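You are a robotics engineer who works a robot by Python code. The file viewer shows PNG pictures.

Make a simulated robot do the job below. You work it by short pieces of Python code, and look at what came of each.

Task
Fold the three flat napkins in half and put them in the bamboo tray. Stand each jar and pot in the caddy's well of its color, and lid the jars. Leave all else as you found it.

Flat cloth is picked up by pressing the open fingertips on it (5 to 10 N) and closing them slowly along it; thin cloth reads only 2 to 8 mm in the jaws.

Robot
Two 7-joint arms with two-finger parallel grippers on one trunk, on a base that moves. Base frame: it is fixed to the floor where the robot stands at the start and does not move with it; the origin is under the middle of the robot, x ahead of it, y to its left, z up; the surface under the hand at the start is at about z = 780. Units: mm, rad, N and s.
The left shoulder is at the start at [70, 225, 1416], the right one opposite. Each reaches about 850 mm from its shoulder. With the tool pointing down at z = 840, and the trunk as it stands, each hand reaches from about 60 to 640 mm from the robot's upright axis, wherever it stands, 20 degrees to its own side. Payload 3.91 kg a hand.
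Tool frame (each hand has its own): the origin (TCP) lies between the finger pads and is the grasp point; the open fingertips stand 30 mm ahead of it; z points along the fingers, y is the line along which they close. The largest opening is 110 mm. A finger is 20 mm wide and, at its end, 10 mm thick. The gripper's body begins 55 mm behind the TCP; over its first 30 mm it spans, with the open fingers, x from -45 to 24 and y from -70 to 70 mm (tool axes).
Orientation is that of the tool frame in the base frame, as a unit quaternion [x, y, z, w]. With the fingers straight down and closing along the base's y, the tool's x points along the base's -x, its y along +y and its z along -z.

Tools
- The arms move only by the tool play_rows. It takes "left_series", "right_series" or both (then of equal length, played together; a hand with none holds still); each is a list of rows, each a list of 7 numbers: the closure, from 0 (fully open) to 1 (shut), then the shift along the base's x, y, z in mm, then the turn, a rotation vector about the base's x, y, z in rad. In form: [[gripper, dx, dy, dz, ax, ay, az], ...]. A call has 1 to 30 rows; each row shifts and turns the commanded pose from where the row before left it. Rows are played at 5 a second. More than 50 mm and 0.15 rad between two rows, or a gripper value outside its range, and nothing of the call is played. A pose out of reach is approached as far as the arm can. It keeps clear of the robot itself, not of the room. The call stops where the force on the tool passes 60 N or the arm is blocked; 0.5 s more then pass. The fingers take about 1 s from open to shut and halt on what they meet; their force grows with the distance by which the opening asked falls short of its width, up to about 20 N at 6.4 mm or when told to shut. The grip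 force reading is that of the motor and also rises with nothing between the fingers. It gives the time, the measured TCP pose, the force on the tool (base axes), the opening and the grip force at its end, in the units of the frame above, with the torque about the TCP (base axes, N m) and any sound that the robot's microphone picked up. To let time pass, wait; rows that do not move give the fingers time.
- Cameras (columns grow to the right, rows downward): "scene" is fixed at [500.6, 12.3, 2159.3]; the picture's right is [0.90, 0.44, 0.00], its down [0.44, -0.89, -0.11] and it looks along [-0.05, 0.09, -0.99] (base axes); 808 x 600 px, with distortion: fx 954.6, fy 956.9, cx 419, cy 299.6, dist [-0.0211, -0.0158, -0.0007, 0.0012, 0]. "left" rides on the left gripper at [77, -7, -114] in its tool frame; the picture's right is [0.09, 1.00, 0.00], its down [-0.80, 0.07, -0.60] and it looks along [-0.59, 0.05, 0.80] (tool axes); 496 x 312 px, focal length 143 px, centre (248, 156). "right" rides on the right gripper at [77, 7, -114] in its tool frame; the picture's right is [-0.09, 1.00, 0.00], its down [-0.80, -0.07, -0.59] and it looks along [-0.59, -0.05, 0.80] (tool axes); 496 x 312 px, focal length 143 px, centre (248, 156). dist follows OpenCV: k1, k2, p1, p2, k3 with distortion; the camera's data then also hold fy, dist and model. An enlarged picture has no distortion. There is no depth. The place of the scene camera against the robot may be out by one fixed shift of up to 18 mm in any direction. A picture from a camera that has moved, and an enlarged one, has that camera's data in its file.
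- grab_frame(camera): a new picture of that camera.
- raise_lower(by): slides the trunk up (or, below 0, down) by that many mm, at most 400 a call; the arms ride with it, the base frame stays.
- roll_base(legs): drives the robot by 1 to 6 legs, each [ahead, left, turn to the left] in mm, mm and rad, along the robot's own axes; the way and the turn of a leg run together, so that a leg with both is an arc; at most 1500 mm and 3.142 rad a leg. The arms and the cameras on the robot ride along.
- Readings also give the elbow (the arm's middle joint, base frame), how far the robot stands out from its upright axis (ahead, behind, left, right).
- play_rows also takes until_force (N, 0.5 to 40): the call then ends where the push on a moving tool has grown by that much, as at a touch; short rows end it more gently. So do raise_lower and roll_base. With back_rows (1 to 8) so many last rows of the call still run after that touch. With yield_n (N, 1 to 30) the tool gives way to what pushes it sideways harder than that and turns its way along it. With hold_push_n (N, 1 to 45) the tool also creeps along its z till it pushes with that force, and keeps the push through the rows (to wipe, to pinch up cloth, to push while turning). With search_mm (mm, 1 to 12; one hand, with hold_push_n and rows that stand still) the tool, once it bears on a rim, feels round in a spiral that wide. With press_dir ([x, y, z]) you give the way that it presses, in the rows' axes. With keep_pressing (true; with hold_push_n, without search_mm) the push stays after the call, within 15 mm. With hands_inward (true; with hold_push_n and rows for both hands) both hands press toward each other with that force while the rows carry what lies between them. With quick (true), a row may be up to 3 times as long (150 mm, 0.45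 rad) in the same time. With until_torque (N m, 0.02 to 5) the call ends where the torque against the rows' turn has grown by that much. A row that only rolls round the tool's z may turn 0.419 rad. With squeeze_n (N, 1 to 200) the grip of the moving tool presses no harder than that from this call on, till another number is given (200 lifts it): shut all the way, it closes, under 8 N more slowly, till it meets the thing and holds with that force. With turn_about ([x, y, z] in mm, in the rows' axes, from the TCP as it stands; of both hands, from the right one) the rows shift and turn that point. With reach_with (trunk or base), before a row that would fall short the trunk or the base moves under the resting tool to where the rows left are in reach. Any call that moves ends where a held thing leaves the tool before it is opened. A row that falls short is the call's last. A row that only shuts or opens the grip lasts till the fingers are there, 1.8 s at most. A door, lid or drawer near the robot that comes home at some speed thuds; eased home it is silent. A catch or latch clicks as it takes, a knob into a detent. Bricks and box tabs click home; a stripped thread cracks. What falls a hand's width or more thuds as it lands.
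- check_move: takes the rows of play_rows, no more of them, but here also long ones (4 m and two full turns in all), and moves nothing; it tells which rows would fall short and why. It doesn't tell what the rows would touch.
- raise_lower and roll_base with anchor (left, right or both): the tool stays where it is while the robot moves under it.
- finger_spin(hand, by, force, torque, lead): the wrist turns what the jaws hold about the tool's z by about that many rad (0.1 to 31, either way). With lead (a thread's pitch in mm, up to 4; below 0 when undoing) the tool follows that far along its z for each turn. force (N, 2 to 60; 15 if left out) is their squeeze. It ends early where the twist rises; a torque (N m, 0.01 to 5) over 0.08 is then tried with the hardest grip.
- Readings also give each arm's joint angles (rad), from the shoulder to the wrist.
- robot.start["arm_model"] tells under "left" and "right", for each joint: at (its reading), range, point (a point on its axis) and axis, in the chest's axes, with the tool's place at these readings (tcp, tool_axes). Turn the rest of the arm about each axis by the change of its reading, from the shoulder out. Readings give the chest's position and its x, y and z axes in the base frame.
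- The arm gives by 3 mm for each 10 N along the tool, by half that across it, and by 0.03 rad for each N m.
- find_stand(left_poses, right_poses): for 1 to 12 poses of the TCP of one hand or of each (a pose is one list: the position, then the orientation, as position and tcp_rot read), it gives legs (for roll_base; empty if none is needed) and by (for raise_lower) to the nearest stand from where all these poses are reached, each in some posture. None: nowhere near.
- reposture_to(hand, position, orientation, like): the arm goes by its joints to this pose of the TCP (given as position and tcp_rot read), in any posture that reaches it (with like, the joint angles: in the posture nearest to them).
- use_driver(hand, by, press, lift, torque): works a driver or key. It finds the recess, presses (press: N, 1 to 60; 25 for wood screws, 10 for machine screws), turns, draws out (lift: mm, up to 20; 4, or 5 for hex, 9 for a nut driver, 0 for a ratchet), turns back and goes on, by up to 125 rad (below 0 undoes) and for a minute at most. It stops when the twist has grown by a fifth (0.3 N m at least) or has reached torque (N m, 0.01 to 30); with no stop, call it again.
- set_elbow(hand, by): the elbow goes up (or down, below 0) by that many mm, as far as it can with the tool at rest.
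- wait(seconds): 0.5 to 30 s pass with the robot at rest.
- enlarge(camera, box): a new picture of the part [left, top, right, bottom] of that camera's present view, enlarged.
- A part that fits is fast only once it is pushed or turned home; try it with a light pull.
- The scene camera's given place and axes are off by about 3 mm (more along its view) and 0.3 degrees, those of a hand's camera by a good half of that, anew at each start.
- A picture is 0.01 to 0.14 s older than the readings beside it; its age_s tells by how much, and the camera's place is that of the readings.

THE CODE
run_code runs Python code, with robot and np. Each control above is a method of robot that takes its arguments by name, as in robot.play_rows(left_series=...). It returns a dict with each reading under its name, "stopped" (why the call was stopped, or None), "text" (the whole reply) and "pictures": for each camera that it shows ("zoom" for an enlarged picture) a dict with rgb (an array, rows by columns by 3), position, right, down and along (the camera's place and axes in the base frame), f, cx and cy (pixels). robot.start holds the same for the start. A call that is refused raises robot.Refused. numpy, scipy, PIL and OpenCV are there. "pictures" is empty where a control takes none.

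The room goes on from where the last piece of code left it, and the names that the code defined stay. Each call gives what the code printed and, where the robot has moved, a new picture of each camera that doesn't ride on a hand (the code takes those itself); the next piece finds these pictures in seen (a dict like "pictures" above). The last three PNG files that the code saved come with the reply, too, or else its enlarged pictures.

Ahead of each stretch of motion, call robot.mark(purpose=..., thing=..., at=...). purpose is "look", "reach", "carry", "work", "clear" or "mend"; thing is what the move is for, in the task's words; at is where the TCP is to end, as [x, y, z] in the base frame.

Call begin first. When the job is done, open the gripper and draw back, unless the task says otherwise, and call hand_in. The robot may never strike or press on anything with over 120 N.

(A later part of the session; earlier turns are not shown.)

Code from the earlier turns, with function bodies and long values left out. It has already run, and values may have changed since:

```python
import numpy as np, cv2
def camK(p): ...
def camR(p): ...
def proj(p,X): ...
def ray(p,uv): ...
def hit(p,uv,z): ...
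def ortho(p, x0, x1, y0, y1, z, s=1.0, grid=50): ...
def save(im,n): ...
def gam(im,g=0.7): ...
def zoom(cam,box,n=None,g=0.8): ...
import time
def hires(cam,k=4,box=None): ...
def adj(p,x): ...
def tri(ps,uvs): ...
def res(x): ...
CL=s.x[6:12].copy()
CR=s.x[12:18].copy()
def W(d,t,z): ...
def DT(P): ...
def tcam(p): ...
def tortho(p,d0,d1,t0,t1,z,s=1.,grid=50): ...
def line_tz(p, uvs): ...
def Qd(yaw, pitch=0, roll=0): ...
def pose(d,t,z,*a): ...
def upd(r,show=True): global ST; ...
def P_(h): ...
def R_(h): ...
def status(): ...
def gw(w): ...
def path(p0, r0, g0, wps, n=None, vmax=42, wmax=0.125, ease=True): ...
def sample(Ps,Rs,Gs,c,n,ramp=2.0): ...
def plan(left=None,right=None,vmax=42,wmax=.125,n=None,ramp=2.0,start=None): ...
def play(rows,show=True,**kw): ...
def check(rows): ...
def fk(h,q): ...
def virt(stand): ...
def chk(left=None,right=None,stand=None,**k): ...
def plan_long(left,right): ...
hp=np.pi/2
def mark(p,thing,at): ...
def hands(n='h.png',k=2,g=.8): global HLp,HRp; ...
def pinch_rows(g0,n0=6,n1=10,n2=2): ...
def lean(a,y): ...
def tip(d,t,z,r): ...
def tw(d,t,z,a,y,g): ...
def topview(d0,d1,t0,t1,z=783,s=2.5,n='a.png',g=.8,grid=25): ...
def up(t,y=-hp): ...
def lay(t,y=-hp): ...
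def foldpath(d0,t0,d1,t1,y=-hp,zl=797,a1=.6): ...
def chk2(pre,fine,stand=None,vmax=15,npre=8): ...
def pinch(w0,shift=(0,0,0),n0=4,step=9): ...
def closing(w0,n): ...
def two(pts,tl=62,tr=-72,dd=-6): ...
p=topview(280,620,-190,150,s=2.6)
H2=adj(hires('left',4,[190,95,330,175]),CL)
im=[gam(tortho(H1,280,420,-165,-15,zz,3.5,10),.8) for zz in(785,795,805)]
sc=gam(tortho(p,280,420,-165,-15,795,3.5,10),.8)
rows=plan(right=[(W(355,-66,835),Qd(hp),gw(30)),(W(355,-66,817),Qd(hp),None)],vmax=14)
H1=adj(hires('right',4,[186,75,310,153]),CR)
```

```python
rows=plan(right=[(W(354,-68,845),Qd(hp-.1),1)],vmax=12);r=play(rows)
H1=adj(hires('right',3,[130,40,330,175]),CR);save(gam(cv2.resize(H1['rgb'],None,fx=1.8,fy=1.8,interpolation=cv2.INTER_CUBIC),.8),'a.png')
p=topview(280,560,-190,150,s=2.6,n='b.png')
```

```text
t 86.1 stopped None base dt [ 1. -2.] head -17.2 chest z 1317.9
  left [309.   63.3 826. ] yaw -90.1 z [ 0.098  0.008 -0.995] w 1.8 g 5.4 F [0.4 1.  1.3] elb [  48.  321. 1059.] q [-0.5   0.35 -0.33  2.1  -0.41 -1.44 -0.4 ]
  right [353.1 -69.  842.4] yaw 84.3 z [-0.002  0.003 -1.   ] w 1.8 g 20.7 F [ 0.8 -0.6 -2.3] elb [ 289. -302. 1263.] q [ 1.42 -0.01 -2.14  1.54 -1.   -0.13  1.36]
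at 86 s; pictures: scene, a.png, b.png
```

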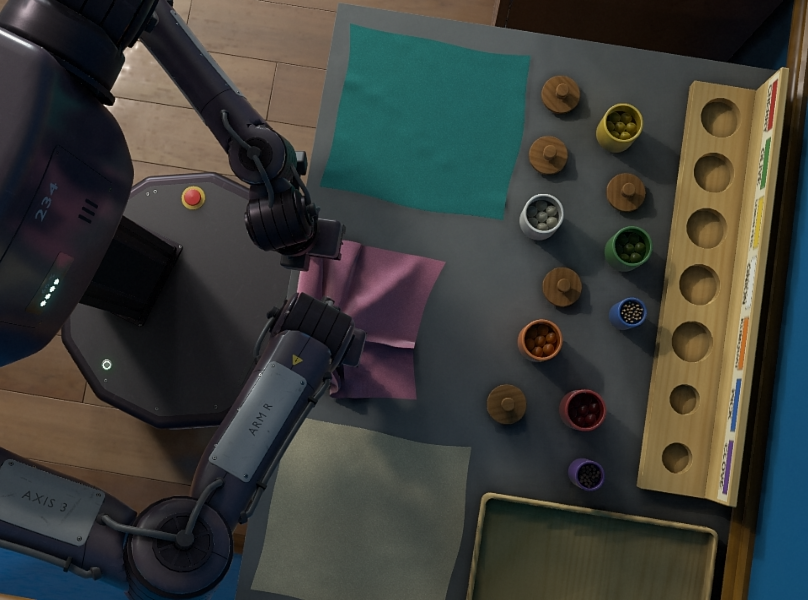

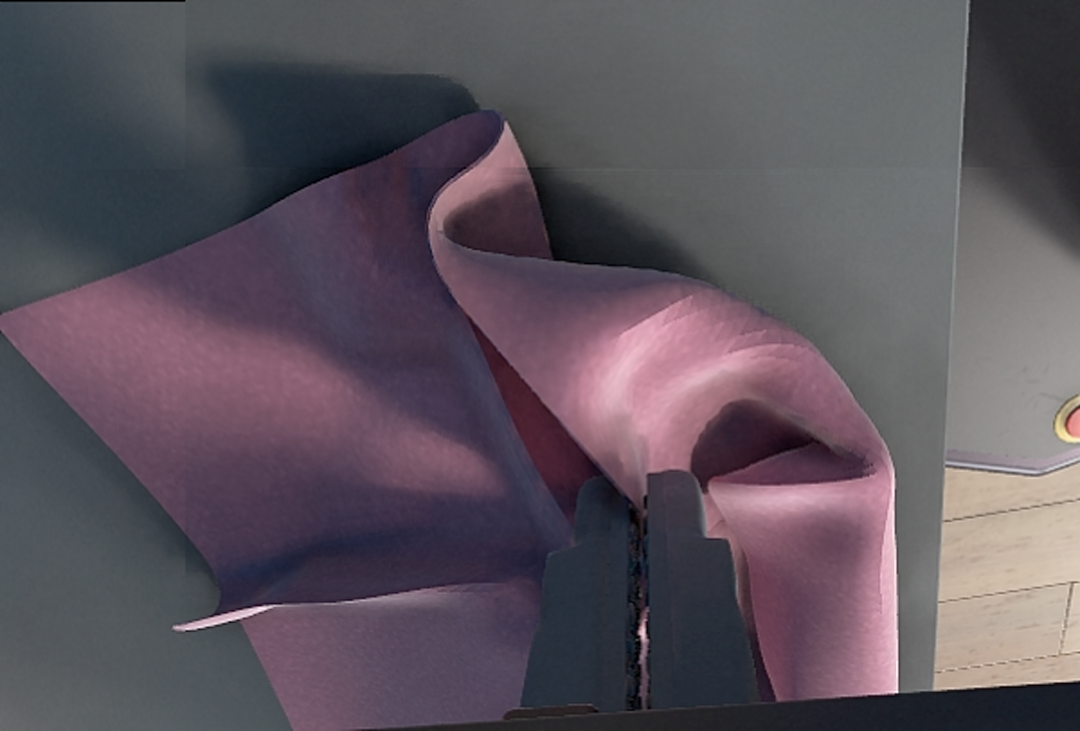

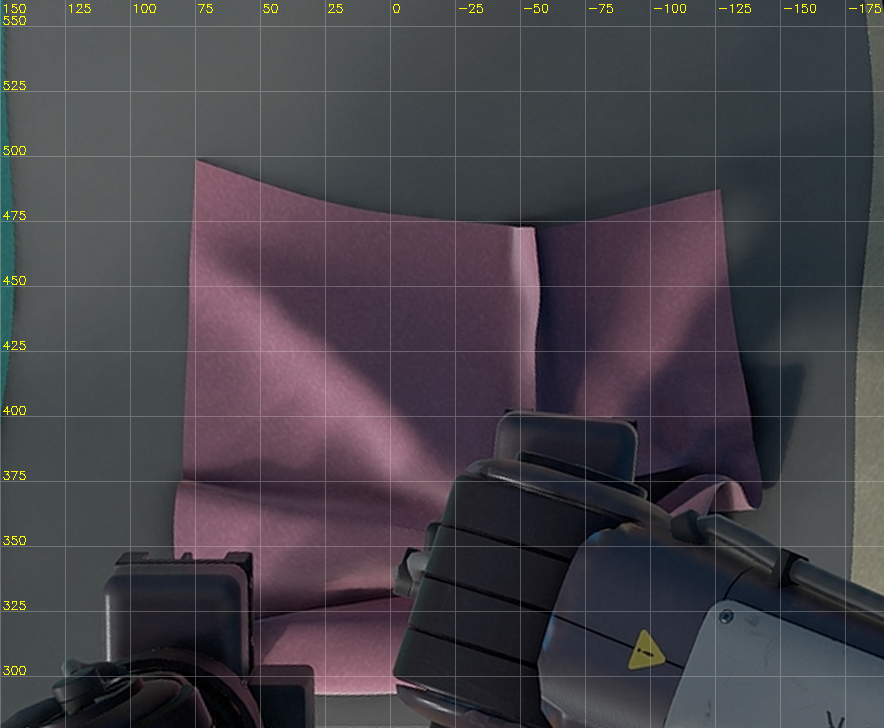

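```python
rows=plan(left=[(W(305,63,850),Qd(-hp),gw(30)),(W(370,58,870),Qd(-hp),None),(W(462,52,845),Qd(-hp),None)],right=[(W(353,-70,862),Qd(hp-.1),gw(30)),(W(390,-85,875),Qd(hp),None),(W(452,-104,845),Qd(hp),None)],vmax=25)
rows={k:[[gw(30),0,0,0,0,0,0]]+[[gw(30)]+r_[1:] for r_ in v] for k,v in rows.items()}
t=check(rows);print(len(rows['right_series']),t)
if 'every row' in t:
    mark('mend','pink napkin',W(452,-104,845))
    r=play(rows);hands()
    save(np.hstack([gam(tortho(adj(x,c),280,560,-190,150,782,2.4,25),.8) for x,c in((HLp,CL),(HRp,CR))]),'a.png')
```

```text
10 every row is in reach
t 89.2 stopped None base dt [ 1. -2.] head -17.2 chest z 1318.7
  left [461.8  52.3 845. ] yaw -90.0 z [ 0.001 -0.002 -1.   ] w 29.9 g 0.1 F [-0.5  0.7  0.6] elb [ 128.  180. 1019.] q [-0.07 -0.05  0.02  1.74 -0.46 -1.68 -0.83]
  right [ 451.7 -103.4  844.9] yaw 90.0 z [-0.    -0.003 -1.   ] w 29.9 g 0.1 F [ 1.6 -0.1  1.1] elb [ 294. -284. 1270.] q [ 1.44 -0.08 -2.18  1.19 -0.97  0.09  1.04]
at 89 s; pictures: scene, h.png, a.png
```

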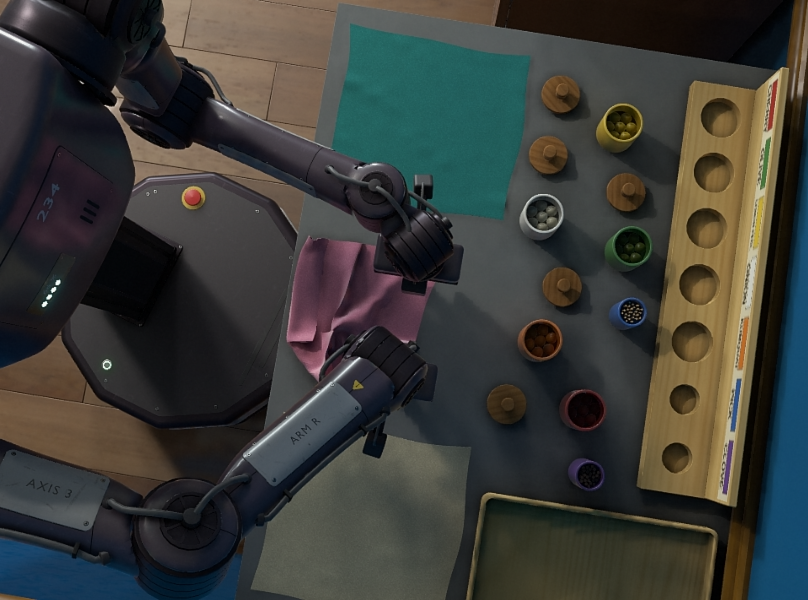

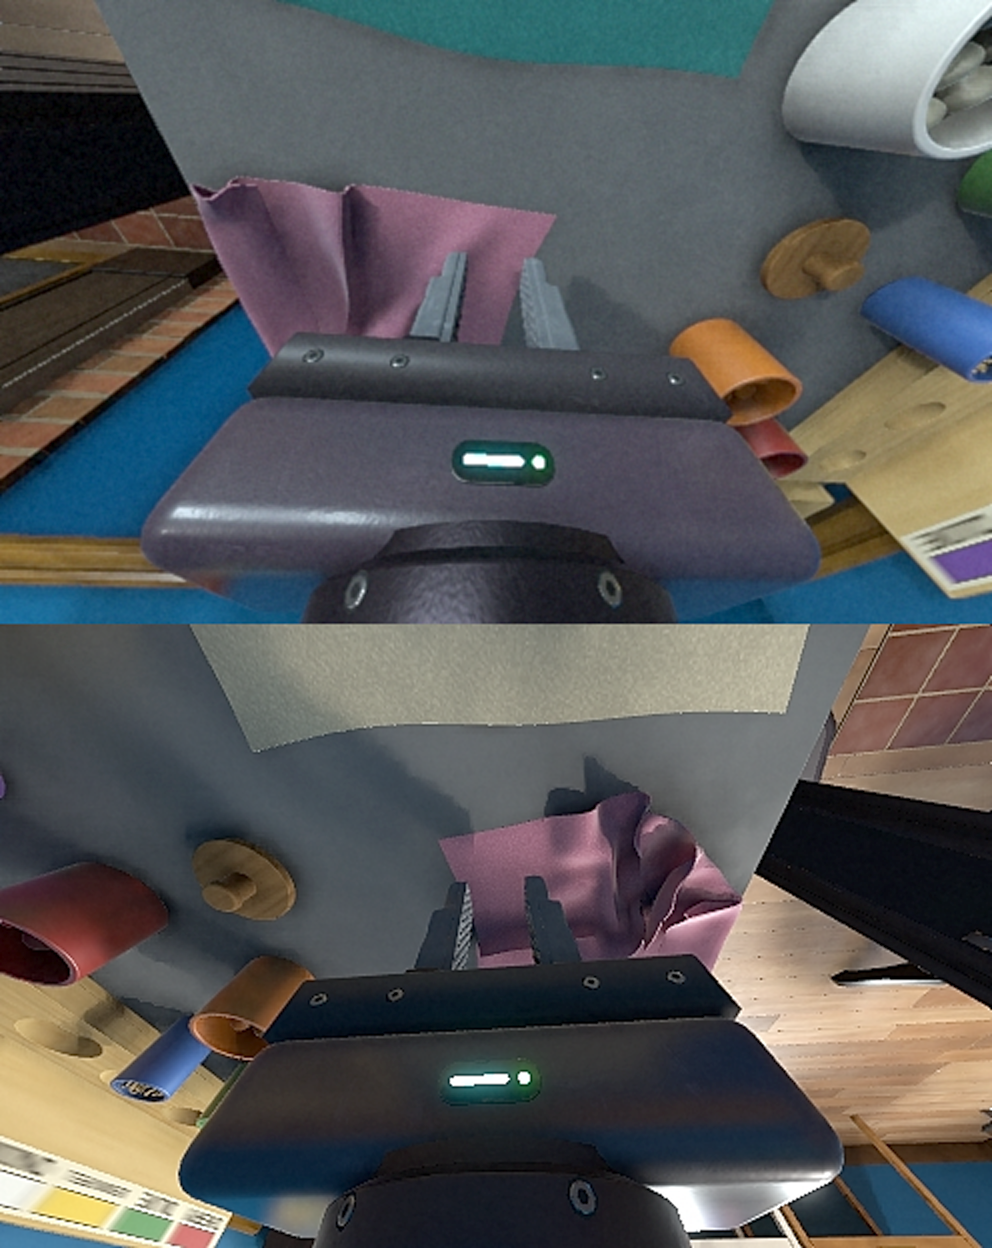

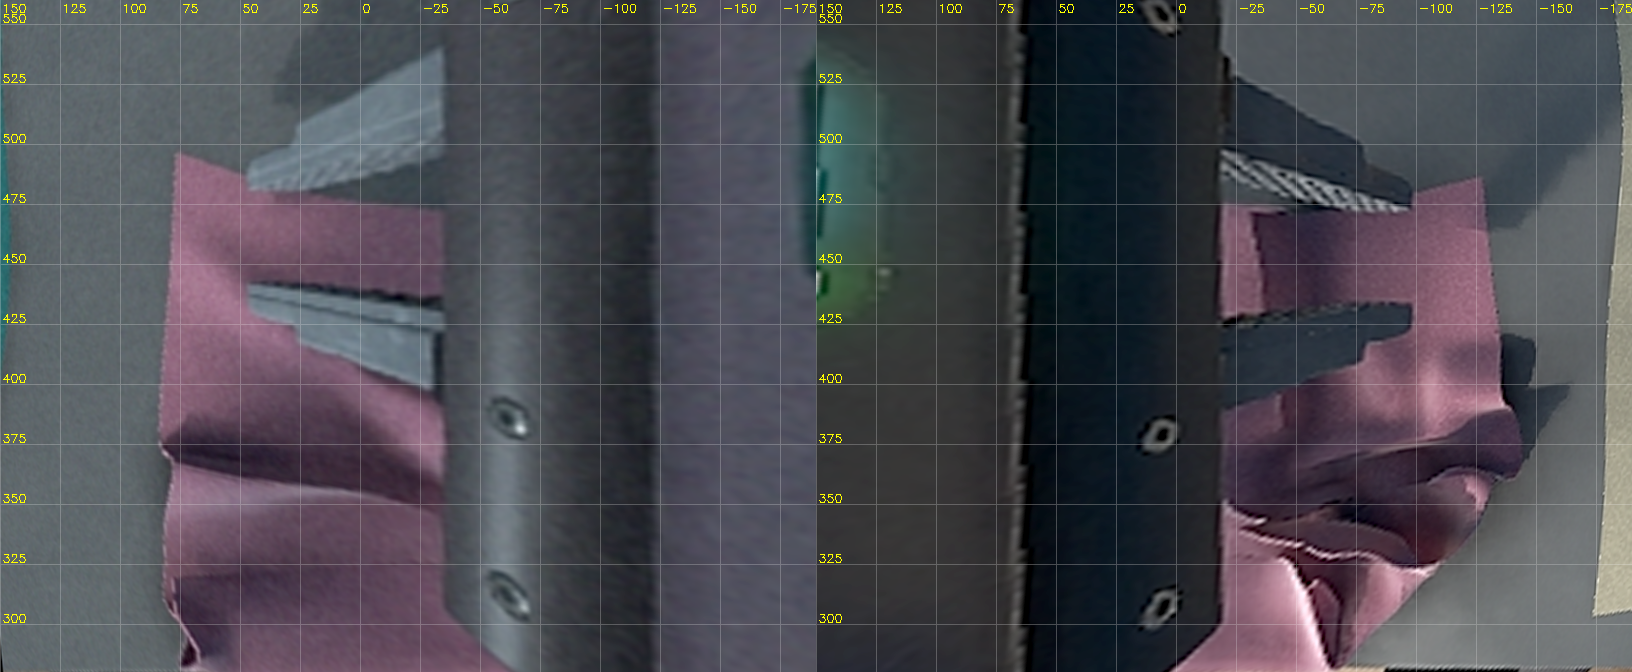

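```python
rows=plan(left=[(W(463,57,816),Qd(-hp),gw(30))],right=[(W(455,-108,816),Qd(hp),gw(30))],vmax=14)
mark('mend','pink napkin',W(455,-108,811))
r=play(rows,False)
r=play({k:pinch(30,(0,0,-2),n0=3)+closing(30,2) for k in('left_series','right_series')},hold_push_n=6)
def tips(n='a.png',box=(186,75,310,153),g=.8):
    a=zoom('left',box);b=zoom('right',box)
    save(gam(cv2.resize(np.vstack([a['rgb'],b['rgb']]),None,fx=1.7,fy=1.7,interpolation=cv2.INTER_CUBIC),g),n);return adj(a,CL),adj(b,CR)
tips();
```

```text
t 97.4 stopped None base dt [ 1. -2.] head -17.2 chest z 1318.8
  left [463.4  56.1 811.2] yaw -90.0 z [ 0.006  0.005 -1.   ] w 0.0 g 1.5 F [-1.2  0.5  7.8] elb [ 135.  196. 1018.] q [-0.06  0.01 -0.02  1.65 -0.45 -1.58 -0.8 ]
  right [ 455.7 -108.   811.1] yaw 89.9 z [ 0.003 -0.    -1.   ] w 0.0 g 15.8 F [ 0.8 -1.8  5.2] elb [ 289. -273. 1245.] q [ 1.36 -0.11 -2.21  1.06 -0.92  0.09  0.98]
at 97 s; pictures: scene, a.png
```

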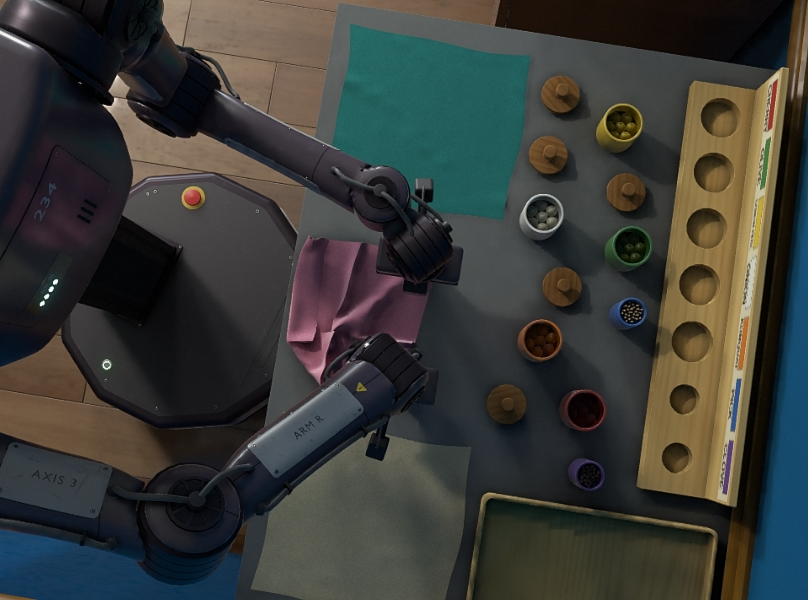

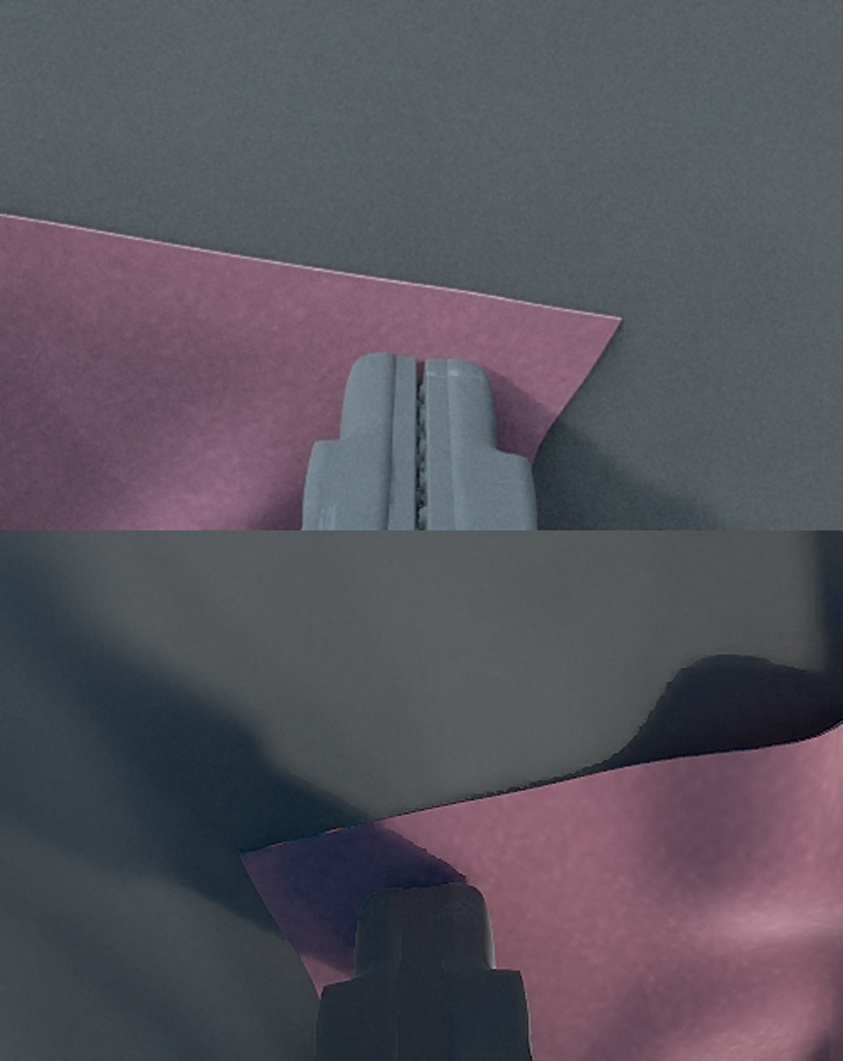

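```python
r=play({k:[[1,0,0,3,0,0,0],[gw(34),0,0,0,0,0,0]] for k in('left_series','right_series')})
r=play({k:[[gw(34),0,0,0,0,0,0]]*7 for k in('left_series','right_series')},hold_push_n=8)
print(r.get('left_mean force'),r.get('right_mean force'))
r=play({k:closing(34,4) for k in('left_series','right_series')},hold_push_n=8)
tips();
```

```text
t 98.5 stopped None base dt [ 1. -2.] head -17.2 chest z 1318.7
  left [462.9  56.8 811.4] yaw -90.0 z [-0.002  0.003 -1.   ] w 33.6 g 0.1 F [-0.3  2.6  1.1] elb [ 134.  193. 1018.] q [-0.06 -0.   -0.    1.65 -0.46 -1.59 -0.81]
  right [ 456.  -108.2  811.2] yaw 89.9 z [ 0.003 -0.    -1.   ] w 33.8 g 0.1 F [ 0.5 -1.   1.8] elb [ 290. -274. 1246.] q [ 1.36 -0.11 -2.21  1.07 -0.92  0.09  0.98]
t 100.1 stopped None base dt [ 1. -2.] head -17.2 chest z 1318.8
  left [462.7  56.9 811.2] yaw -90.0 z [ 0.     0.003 -1.   ] w 33.4 g 0.1 F [-1.5  3.1  8. ] elb [ 134.  194. 1018.] q [-0.06  0.   -0.01  1.64 -0.46 -1.58 -0.81]
  right [ 455.9 -108.1  811.1] yaw 90.0 z [ 0.003 -0.    -1.   ] w 33.6 g 0.1 F [ 1.2 -1.6  7.7] elb [ 289. -273. 1245.] q [ 1.36 -0.11 -2.21  1.06 -0.92  0.09  0.98]
[-1.97, 2.25, 7.32] [1.75, -1.07, 6.45]
t 102.0 stopped stopped in row 3 (right hand): the held thing left the tool; the commanded pose is now the measured one base dt [ 1. -2.] head -17.2 chest z 1318.4
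  left [465.4  56.9 811.5] yaw -89.9 z [ 0.001  0.006 -1.   ] w 12.9 g 0.1 F [-0.3  1.4  0.6] elb [ 135.  194. 1018.] q [-0.06  0.   -0.01  1.65 -0.46 -1.58 -0.81]
  right [ 456.1 -107.8  811.3] yaw 90.0 z [-0.002  0.006 -1.   ] w 14.3 g 0.1 F [-0.3 -1.5  2.5] elb [ 290. -274. 1245.] q [ 1.36 -0.11 -2.21  1.07 -0.93  0.09  0.98]
at 102 s; pictures: scene, a.png
```

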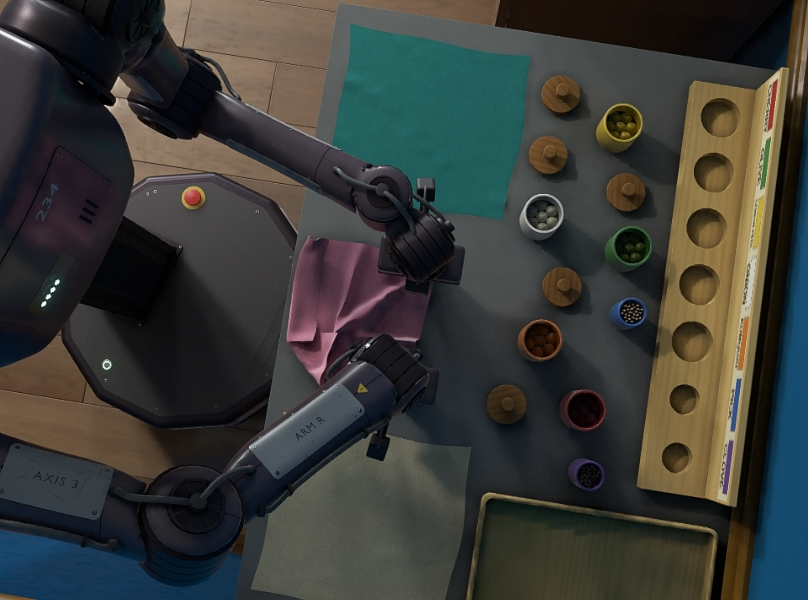

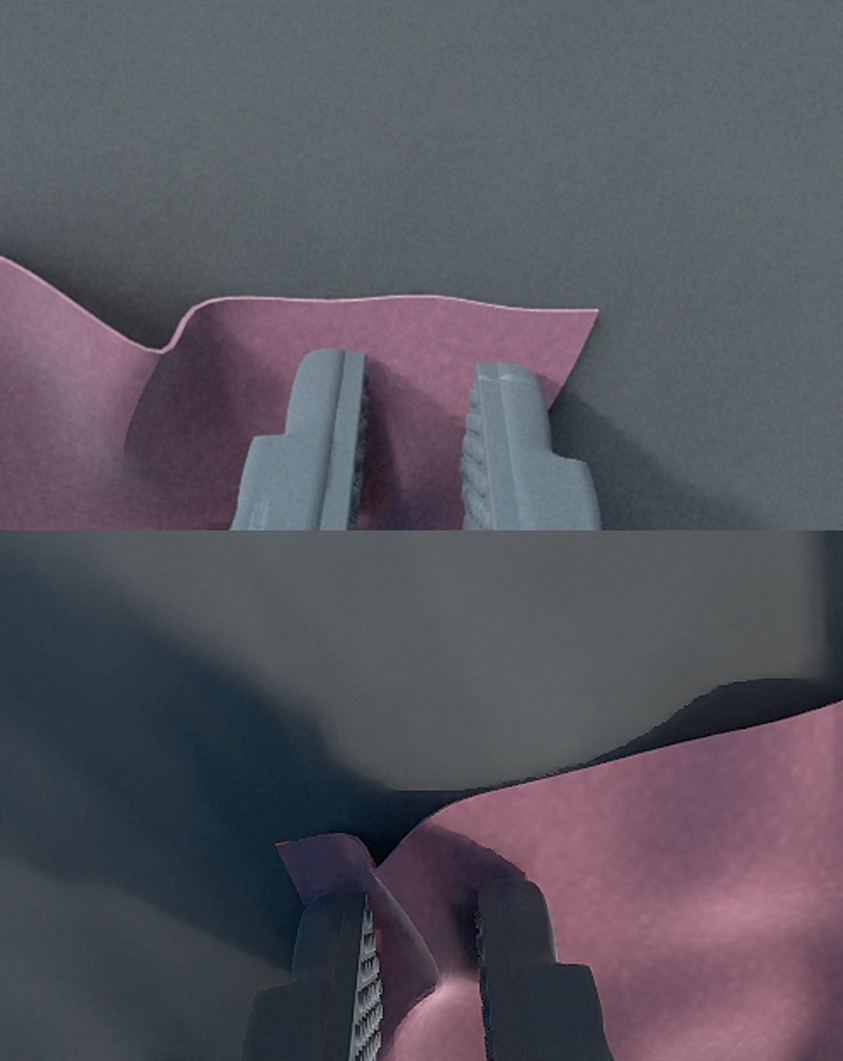

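```python
a,b=tips()
print(DT(hit(a,np.array([(598,310),(215,298),(0,257)])/1.7,782)).round(0),DT(hit(a,np.array([(160,350),(125,450)])/1.7,792)).round(0))
```

```text
[[491.  77. 782.]
 [431.  74. 782.]
 [399.  77. 782.]] [[425.  69. 792.]
 [418.  51. 792.]]
at 102 s; pictures: a.png
```

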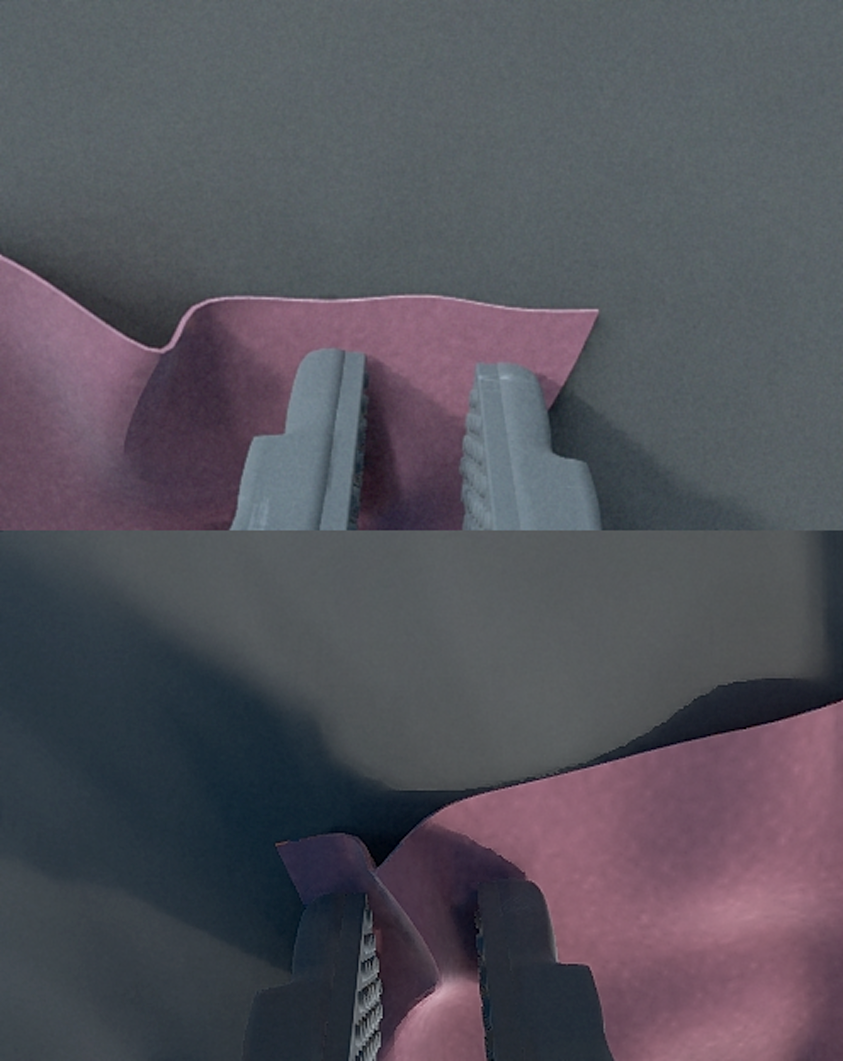

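```python
rows=plan(left=[(W(460,57,824),Qd(-hp),gw(46)),(W(451,57,822),Qd(-hp),None),(W(451,57,813),Qd(-hp),None)],vmax=9)
rows['left_series']=[[gw(14)]+rows['left_series'][0][1:]]+[[gw(46)]+r_[1:] for r_ in rows['left_series'][1:]]
rows['right_series']=[[1,0,0,0,0,0,0]]*len(rows['left_series'])
r=play(rows)
r=play({'left_series':[[gw(46),0,0,0,0,0,0]]*6},hold_push_n=8)
r=play({'left_series':closing(46,5)},hold_push_n=8)
tips();
```

```text
t 103.5 stopped None base dt [ 1. -2.] head -17.2 chest z 1318.7
  left [450.2  56.8 812.9] yaw -89.9 z [ 0.002  0.004 -1.   ] w 46.2 g 0.1 F [0.8 1.5 0. ] elb [ 122.  198. 1018.] q [-0.11  0.   -0.02  1.7  -0.46 -1.59 -0.8 ]
  right [ 455.8 -108.2  811.3] yaw 90.1 z [ 0.     0.003 -1.   ] w 2.1 g 19.9 F [ 2.1 -1.2  3.4] elb [ 290. -275. 1246.] q [ 1.36 -0.1  -2.21  1.07 -0.93  0.09  0.98]
t 104.9 stopped None base dt [ 1. -2.] head -17.2 chest z 1318.7
  left [450.1  56.9 811.2] yaw -89.9 z [ 0.001 -0.002 -1.   ] w 46.0 g 0.0 F [-0.9  4.2  6.7] elb [ 122.  197. 1018.] q [-0.1  -0.   -0.01  1.69 -0.46 -1.58 -0.8 ]
  right [ 455.4 -108.1  811.2] yaw 90.1 z [ 0.002  0.004 -1.   ] w 2.1 g 19.5 F [ 2.4 -1.1  3.8] elb [ 290. -274. 1245.] q [ 1.36 -0.11 -2.21  1.07 -0.92  0.09  0.97]
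t 112.5 stopped None base dt [ 1. -2.] head -17.2 chest z 1318.8
  left [451.6  56.3 811.3] yaw -89.9 z [ 0.01 -0.   -1.  ] w 3.7 g 8.2 F [2.7 2.8 8. ] elb [ 123.  199. 1018.] q [-0.1   0.   -0.02  1.69 -0.46 -1.57 -0.79]
  right [ 455.5 -108.1  811.3] yaw 90.1 z [ 0.     0.003 -1.   ] w 2.1 g 20.4 F [ 2.1 -1.2  2.9] elb [ 290. -274. 1245.] q [ 1.36 -0.1  -2.21  1.07 -0.93  0.09  0.98]
at 113 s; pictures: scene, a.png
```

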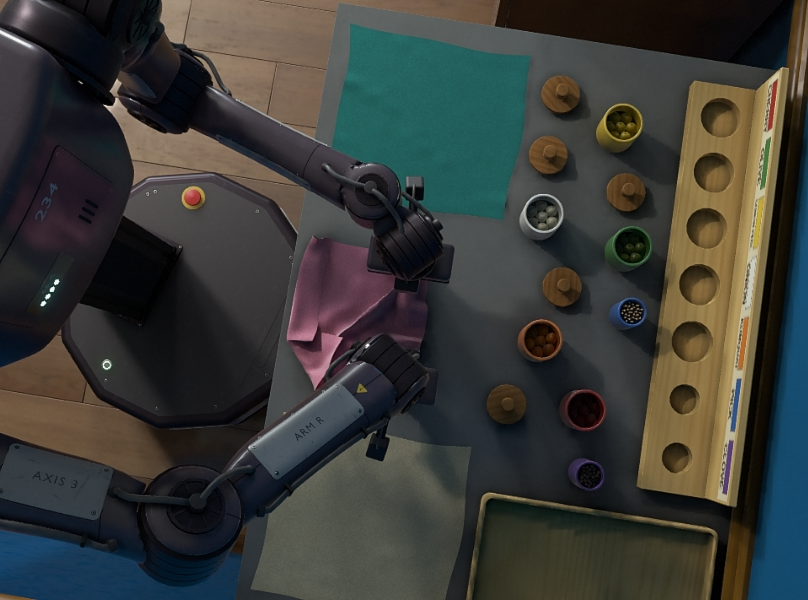

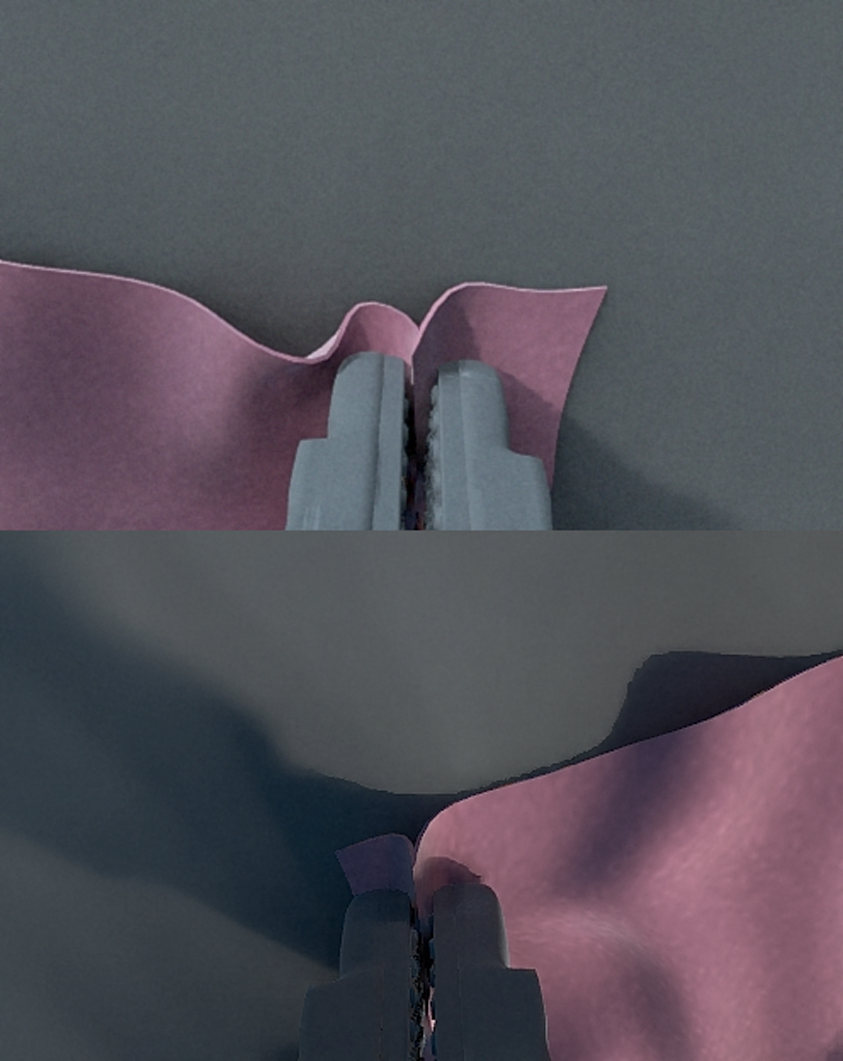

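```python
def two(pts,tl=88,tr=-115,yr=hp,kr=1.):
    return dict(left=[tw(d,tl,z,a,-hp,1) for d,z,a in pts],right=[tw(d,tr,z,a*kr,yr,1) for d,z,a in pts])
upp=two([(455,850,.1),(480,950,.35),(545,1050,.6)])
rows=plan(**upp,vmax=22);t=check(rows);print(len(rows['left_series']),t)
chk2(upp,two([(525,1005,.55),(440,955,.4),(395,900,.25),(420,845,.1),(480,790,0)]),None,npre=9)
if 'every row' in t:
    mark('mend','pink napkin',upp['right'][-1][0])
    r=play(rows);time.sleep(1.5);hands()
```

```text
15 every row is in reach
30 every row is in reach
t 115.9 stopped None base dt [ 1. -2.] head -17.2 chest z 1319.0
  left [ 526.8   87.9 1071.3] yaw -90.2 z [ 0.557 -0.005 -0.83 ] w 2.3 g 4.8 F [-1.1 -2.  -0.3] elb [ 160.  209. 1020.] q [ 0.    0.07  0.04  2.28 -0.52 -1.73 -0.81]
  right [ 528.4 -114.1 1074.7] yaw 90.2 z [ 0.565  0.004 -0.825] w 2.1 g 20.1 F [ 1.5  3.6 -0.9] elb [ 263. -357. 1402.] q [ 1.88  0.19 -1.97  1.73 -0.98 -0.32  1.22]
at 117 s; pictures: scene, h.png
```

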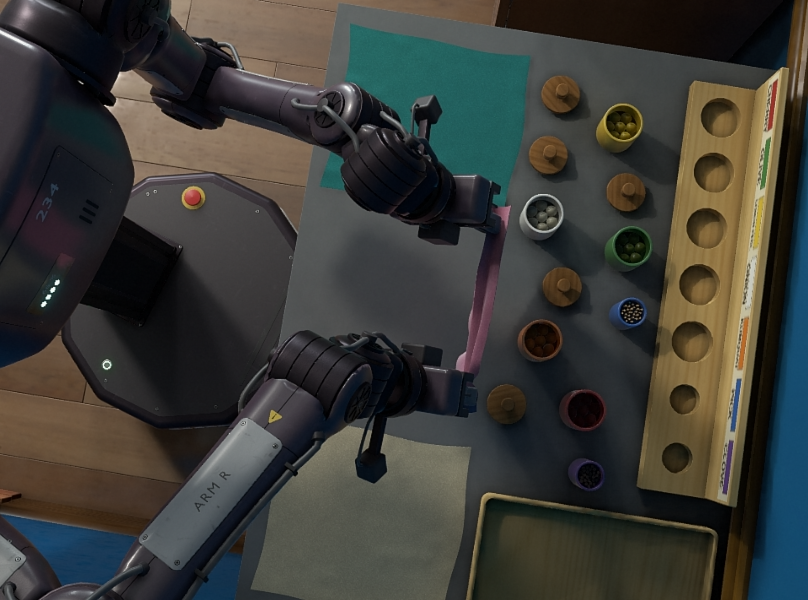

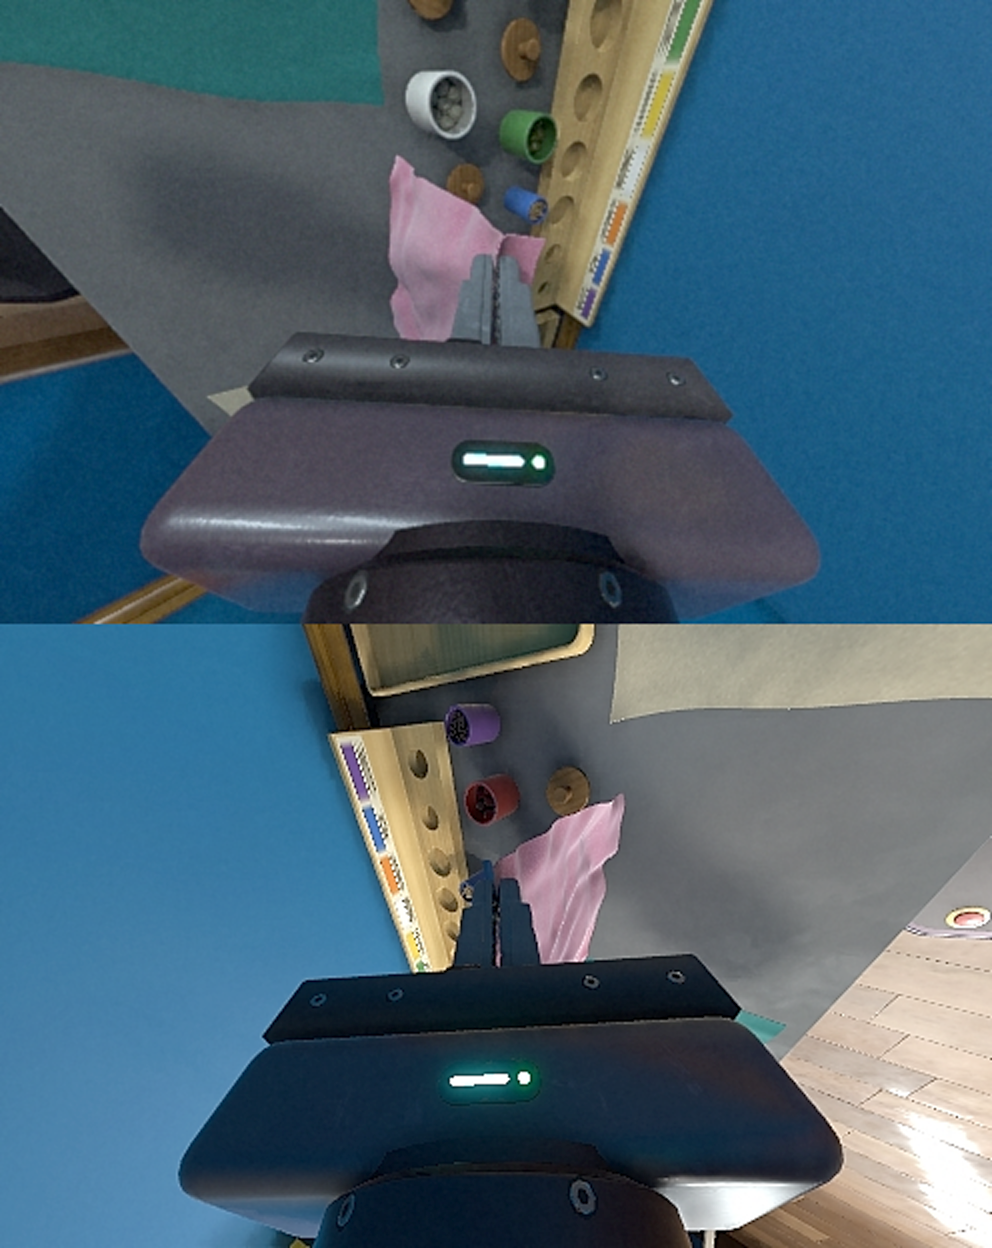

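```python
a=zoom('left',[170,70,310,175]);b=zoom('right',[205,70,345,175])
save(gam(cv2.resize(np.vstack([a['rgb'],b['rgb']]),None,fx=2,fy=2,interpolation=cv2.INTER_CUBIC),1.3),'a.png')
a=adj(a,CL);b=adj(b,CR)
```

```text
at 117 s; pictures: a.png
```

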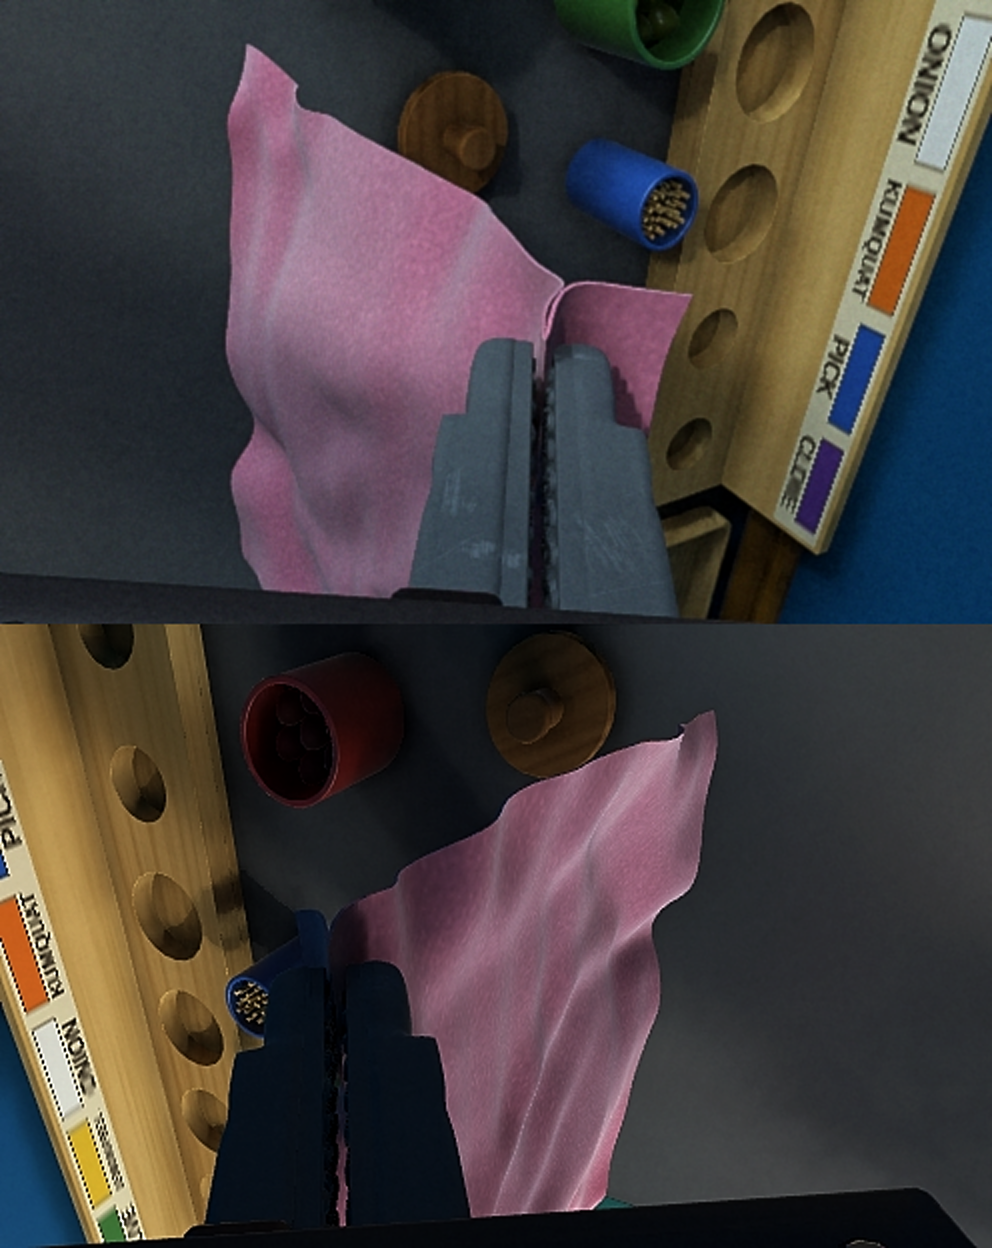

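```python
half=two([(540,1008,.55),(478,987,.45),(405,935,.3),(358,880,.15)])
rows=plan(**half,vmax=16);t=check(rows);print(len(rows['left_series']),t)
if 'every row' in t:
    mark('work','pink napkin',half['right'][-1][0])
    r=play(rows);hands()
    p=topview(280,560,-190,150,s=2.6,n='b.png')
```

```text
18 every row is in reach
t 121.1 stopped None base dt [ 1. -2.] head -17.2 chest z 1318.9
  left [353.4  88.  910.2] yaw -90.3 z [ 0.156  0.003 -0.988] w 2.3 g 5.1 F [ 1.4 -1.4  0.8] elb [  12.  250. 1050.] q [-0.52  0.06 -0.05  2.3  -0.52 -1.63 -0.68]
  right [ 353.7 -114.5  910.6] yaw 89.8 z [ 0.154  0.002 -0.988] w 2.1 g 19.8 F [2.2 1.6 0.5] elb [ 274. -361. 1316.] q [ 1.59  0.19 -2.1   1.87 -1.02 -0.28  1.34]
at 121 s; pictures: scene, h.png, b.png
```

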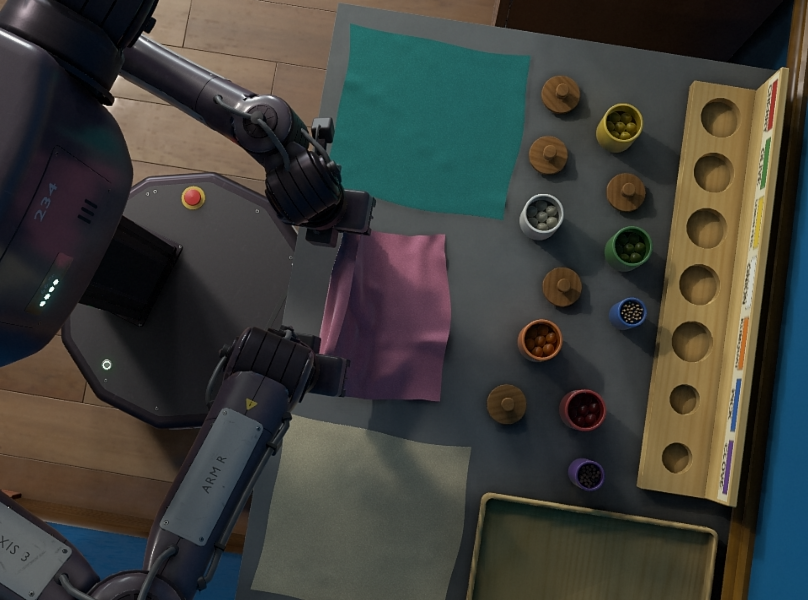

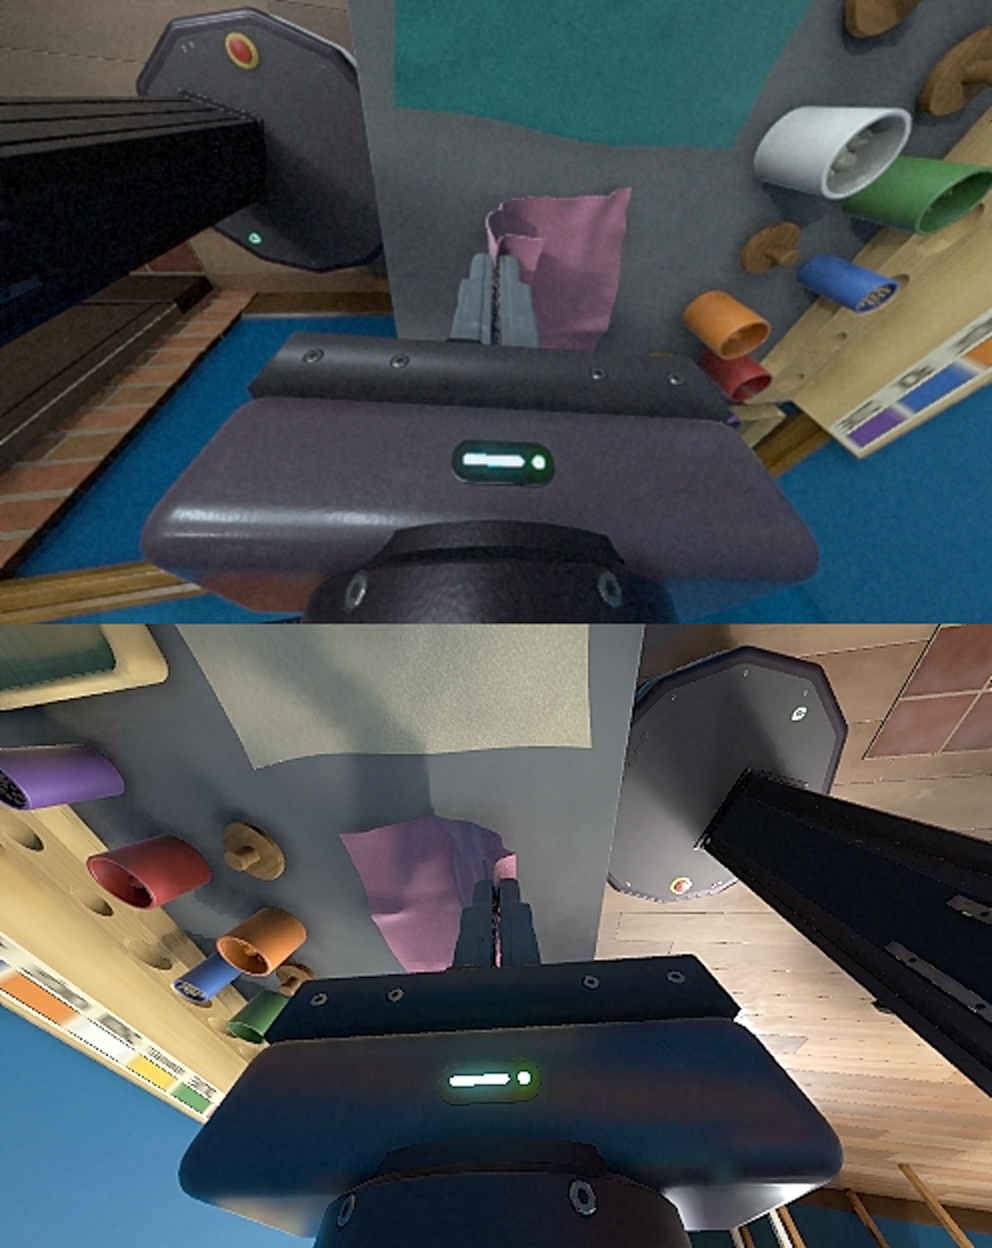

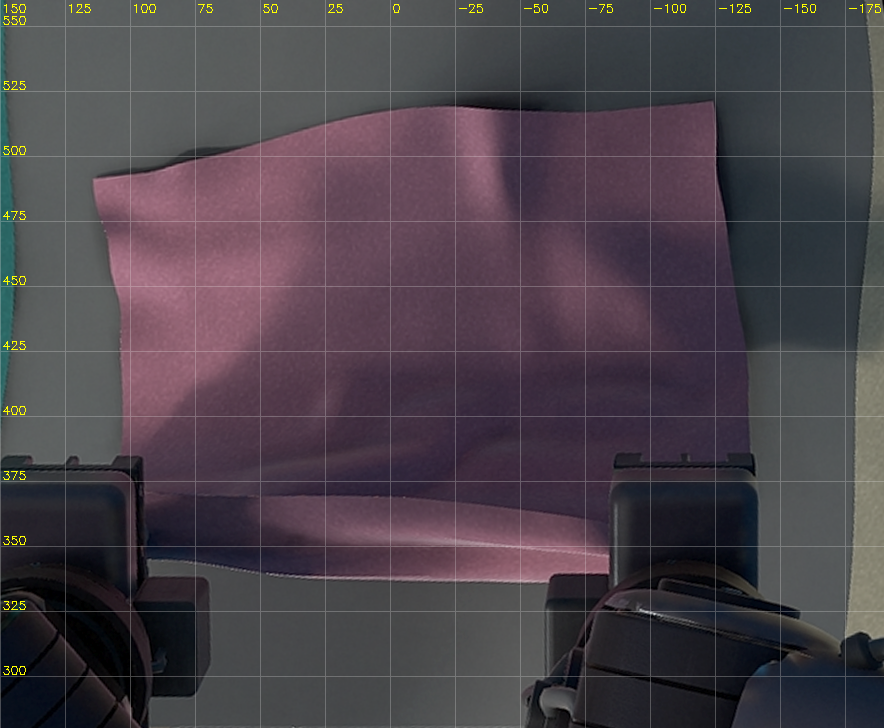

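```python
fin=dict(left=[tw(392,89,870,.08,-hp,1),tw(435,90,832,0,-hp,1),tw(460,90,788,0,-hp,1)],right=[tw(405,-112,872,.08,hp,1),tw(462,-109,835,0,hp+.05,1),tw(494,-107,788,0,hp+.1,1)])
rows=plan(**fin,vmax=14);t=check(rows);print(len(rows['left_series']),t)
if 'every row' in t:
    mark('work','pink napkin',fin['right'][-1][0])
    r=play(rows);hands();tips(box=(166,65,330,168))
```

```text
14 every row is in reach
t 124.5 stopped None base dt [ 1. -2.] head -17.2 chest z 1319.3
  left [460.8  91.3 817.6] yaw -89.9 z [-0.002 -0.004 -1.   ] w 2.3 g 5.6 F [ 1.3 -0.2  0.3] elb [ 118.  193. 1019.] q [-0.11 -0.03  0.1   1.71 -0.46 -1.6  -0.91]
  right [ 494.7 -107.7  816.5] yaw 95.7 z [-0.006  0.001 -1.   ] w 2.1 g 19.9 F [-0.1 -0.5  0.1] elb [ 289. -246. 1232.] q [ 1.3  -0.2  -2.16  0.8  -1.    0.16  0.72]
at 125 s; pictures: scene, h.png, a.png
```

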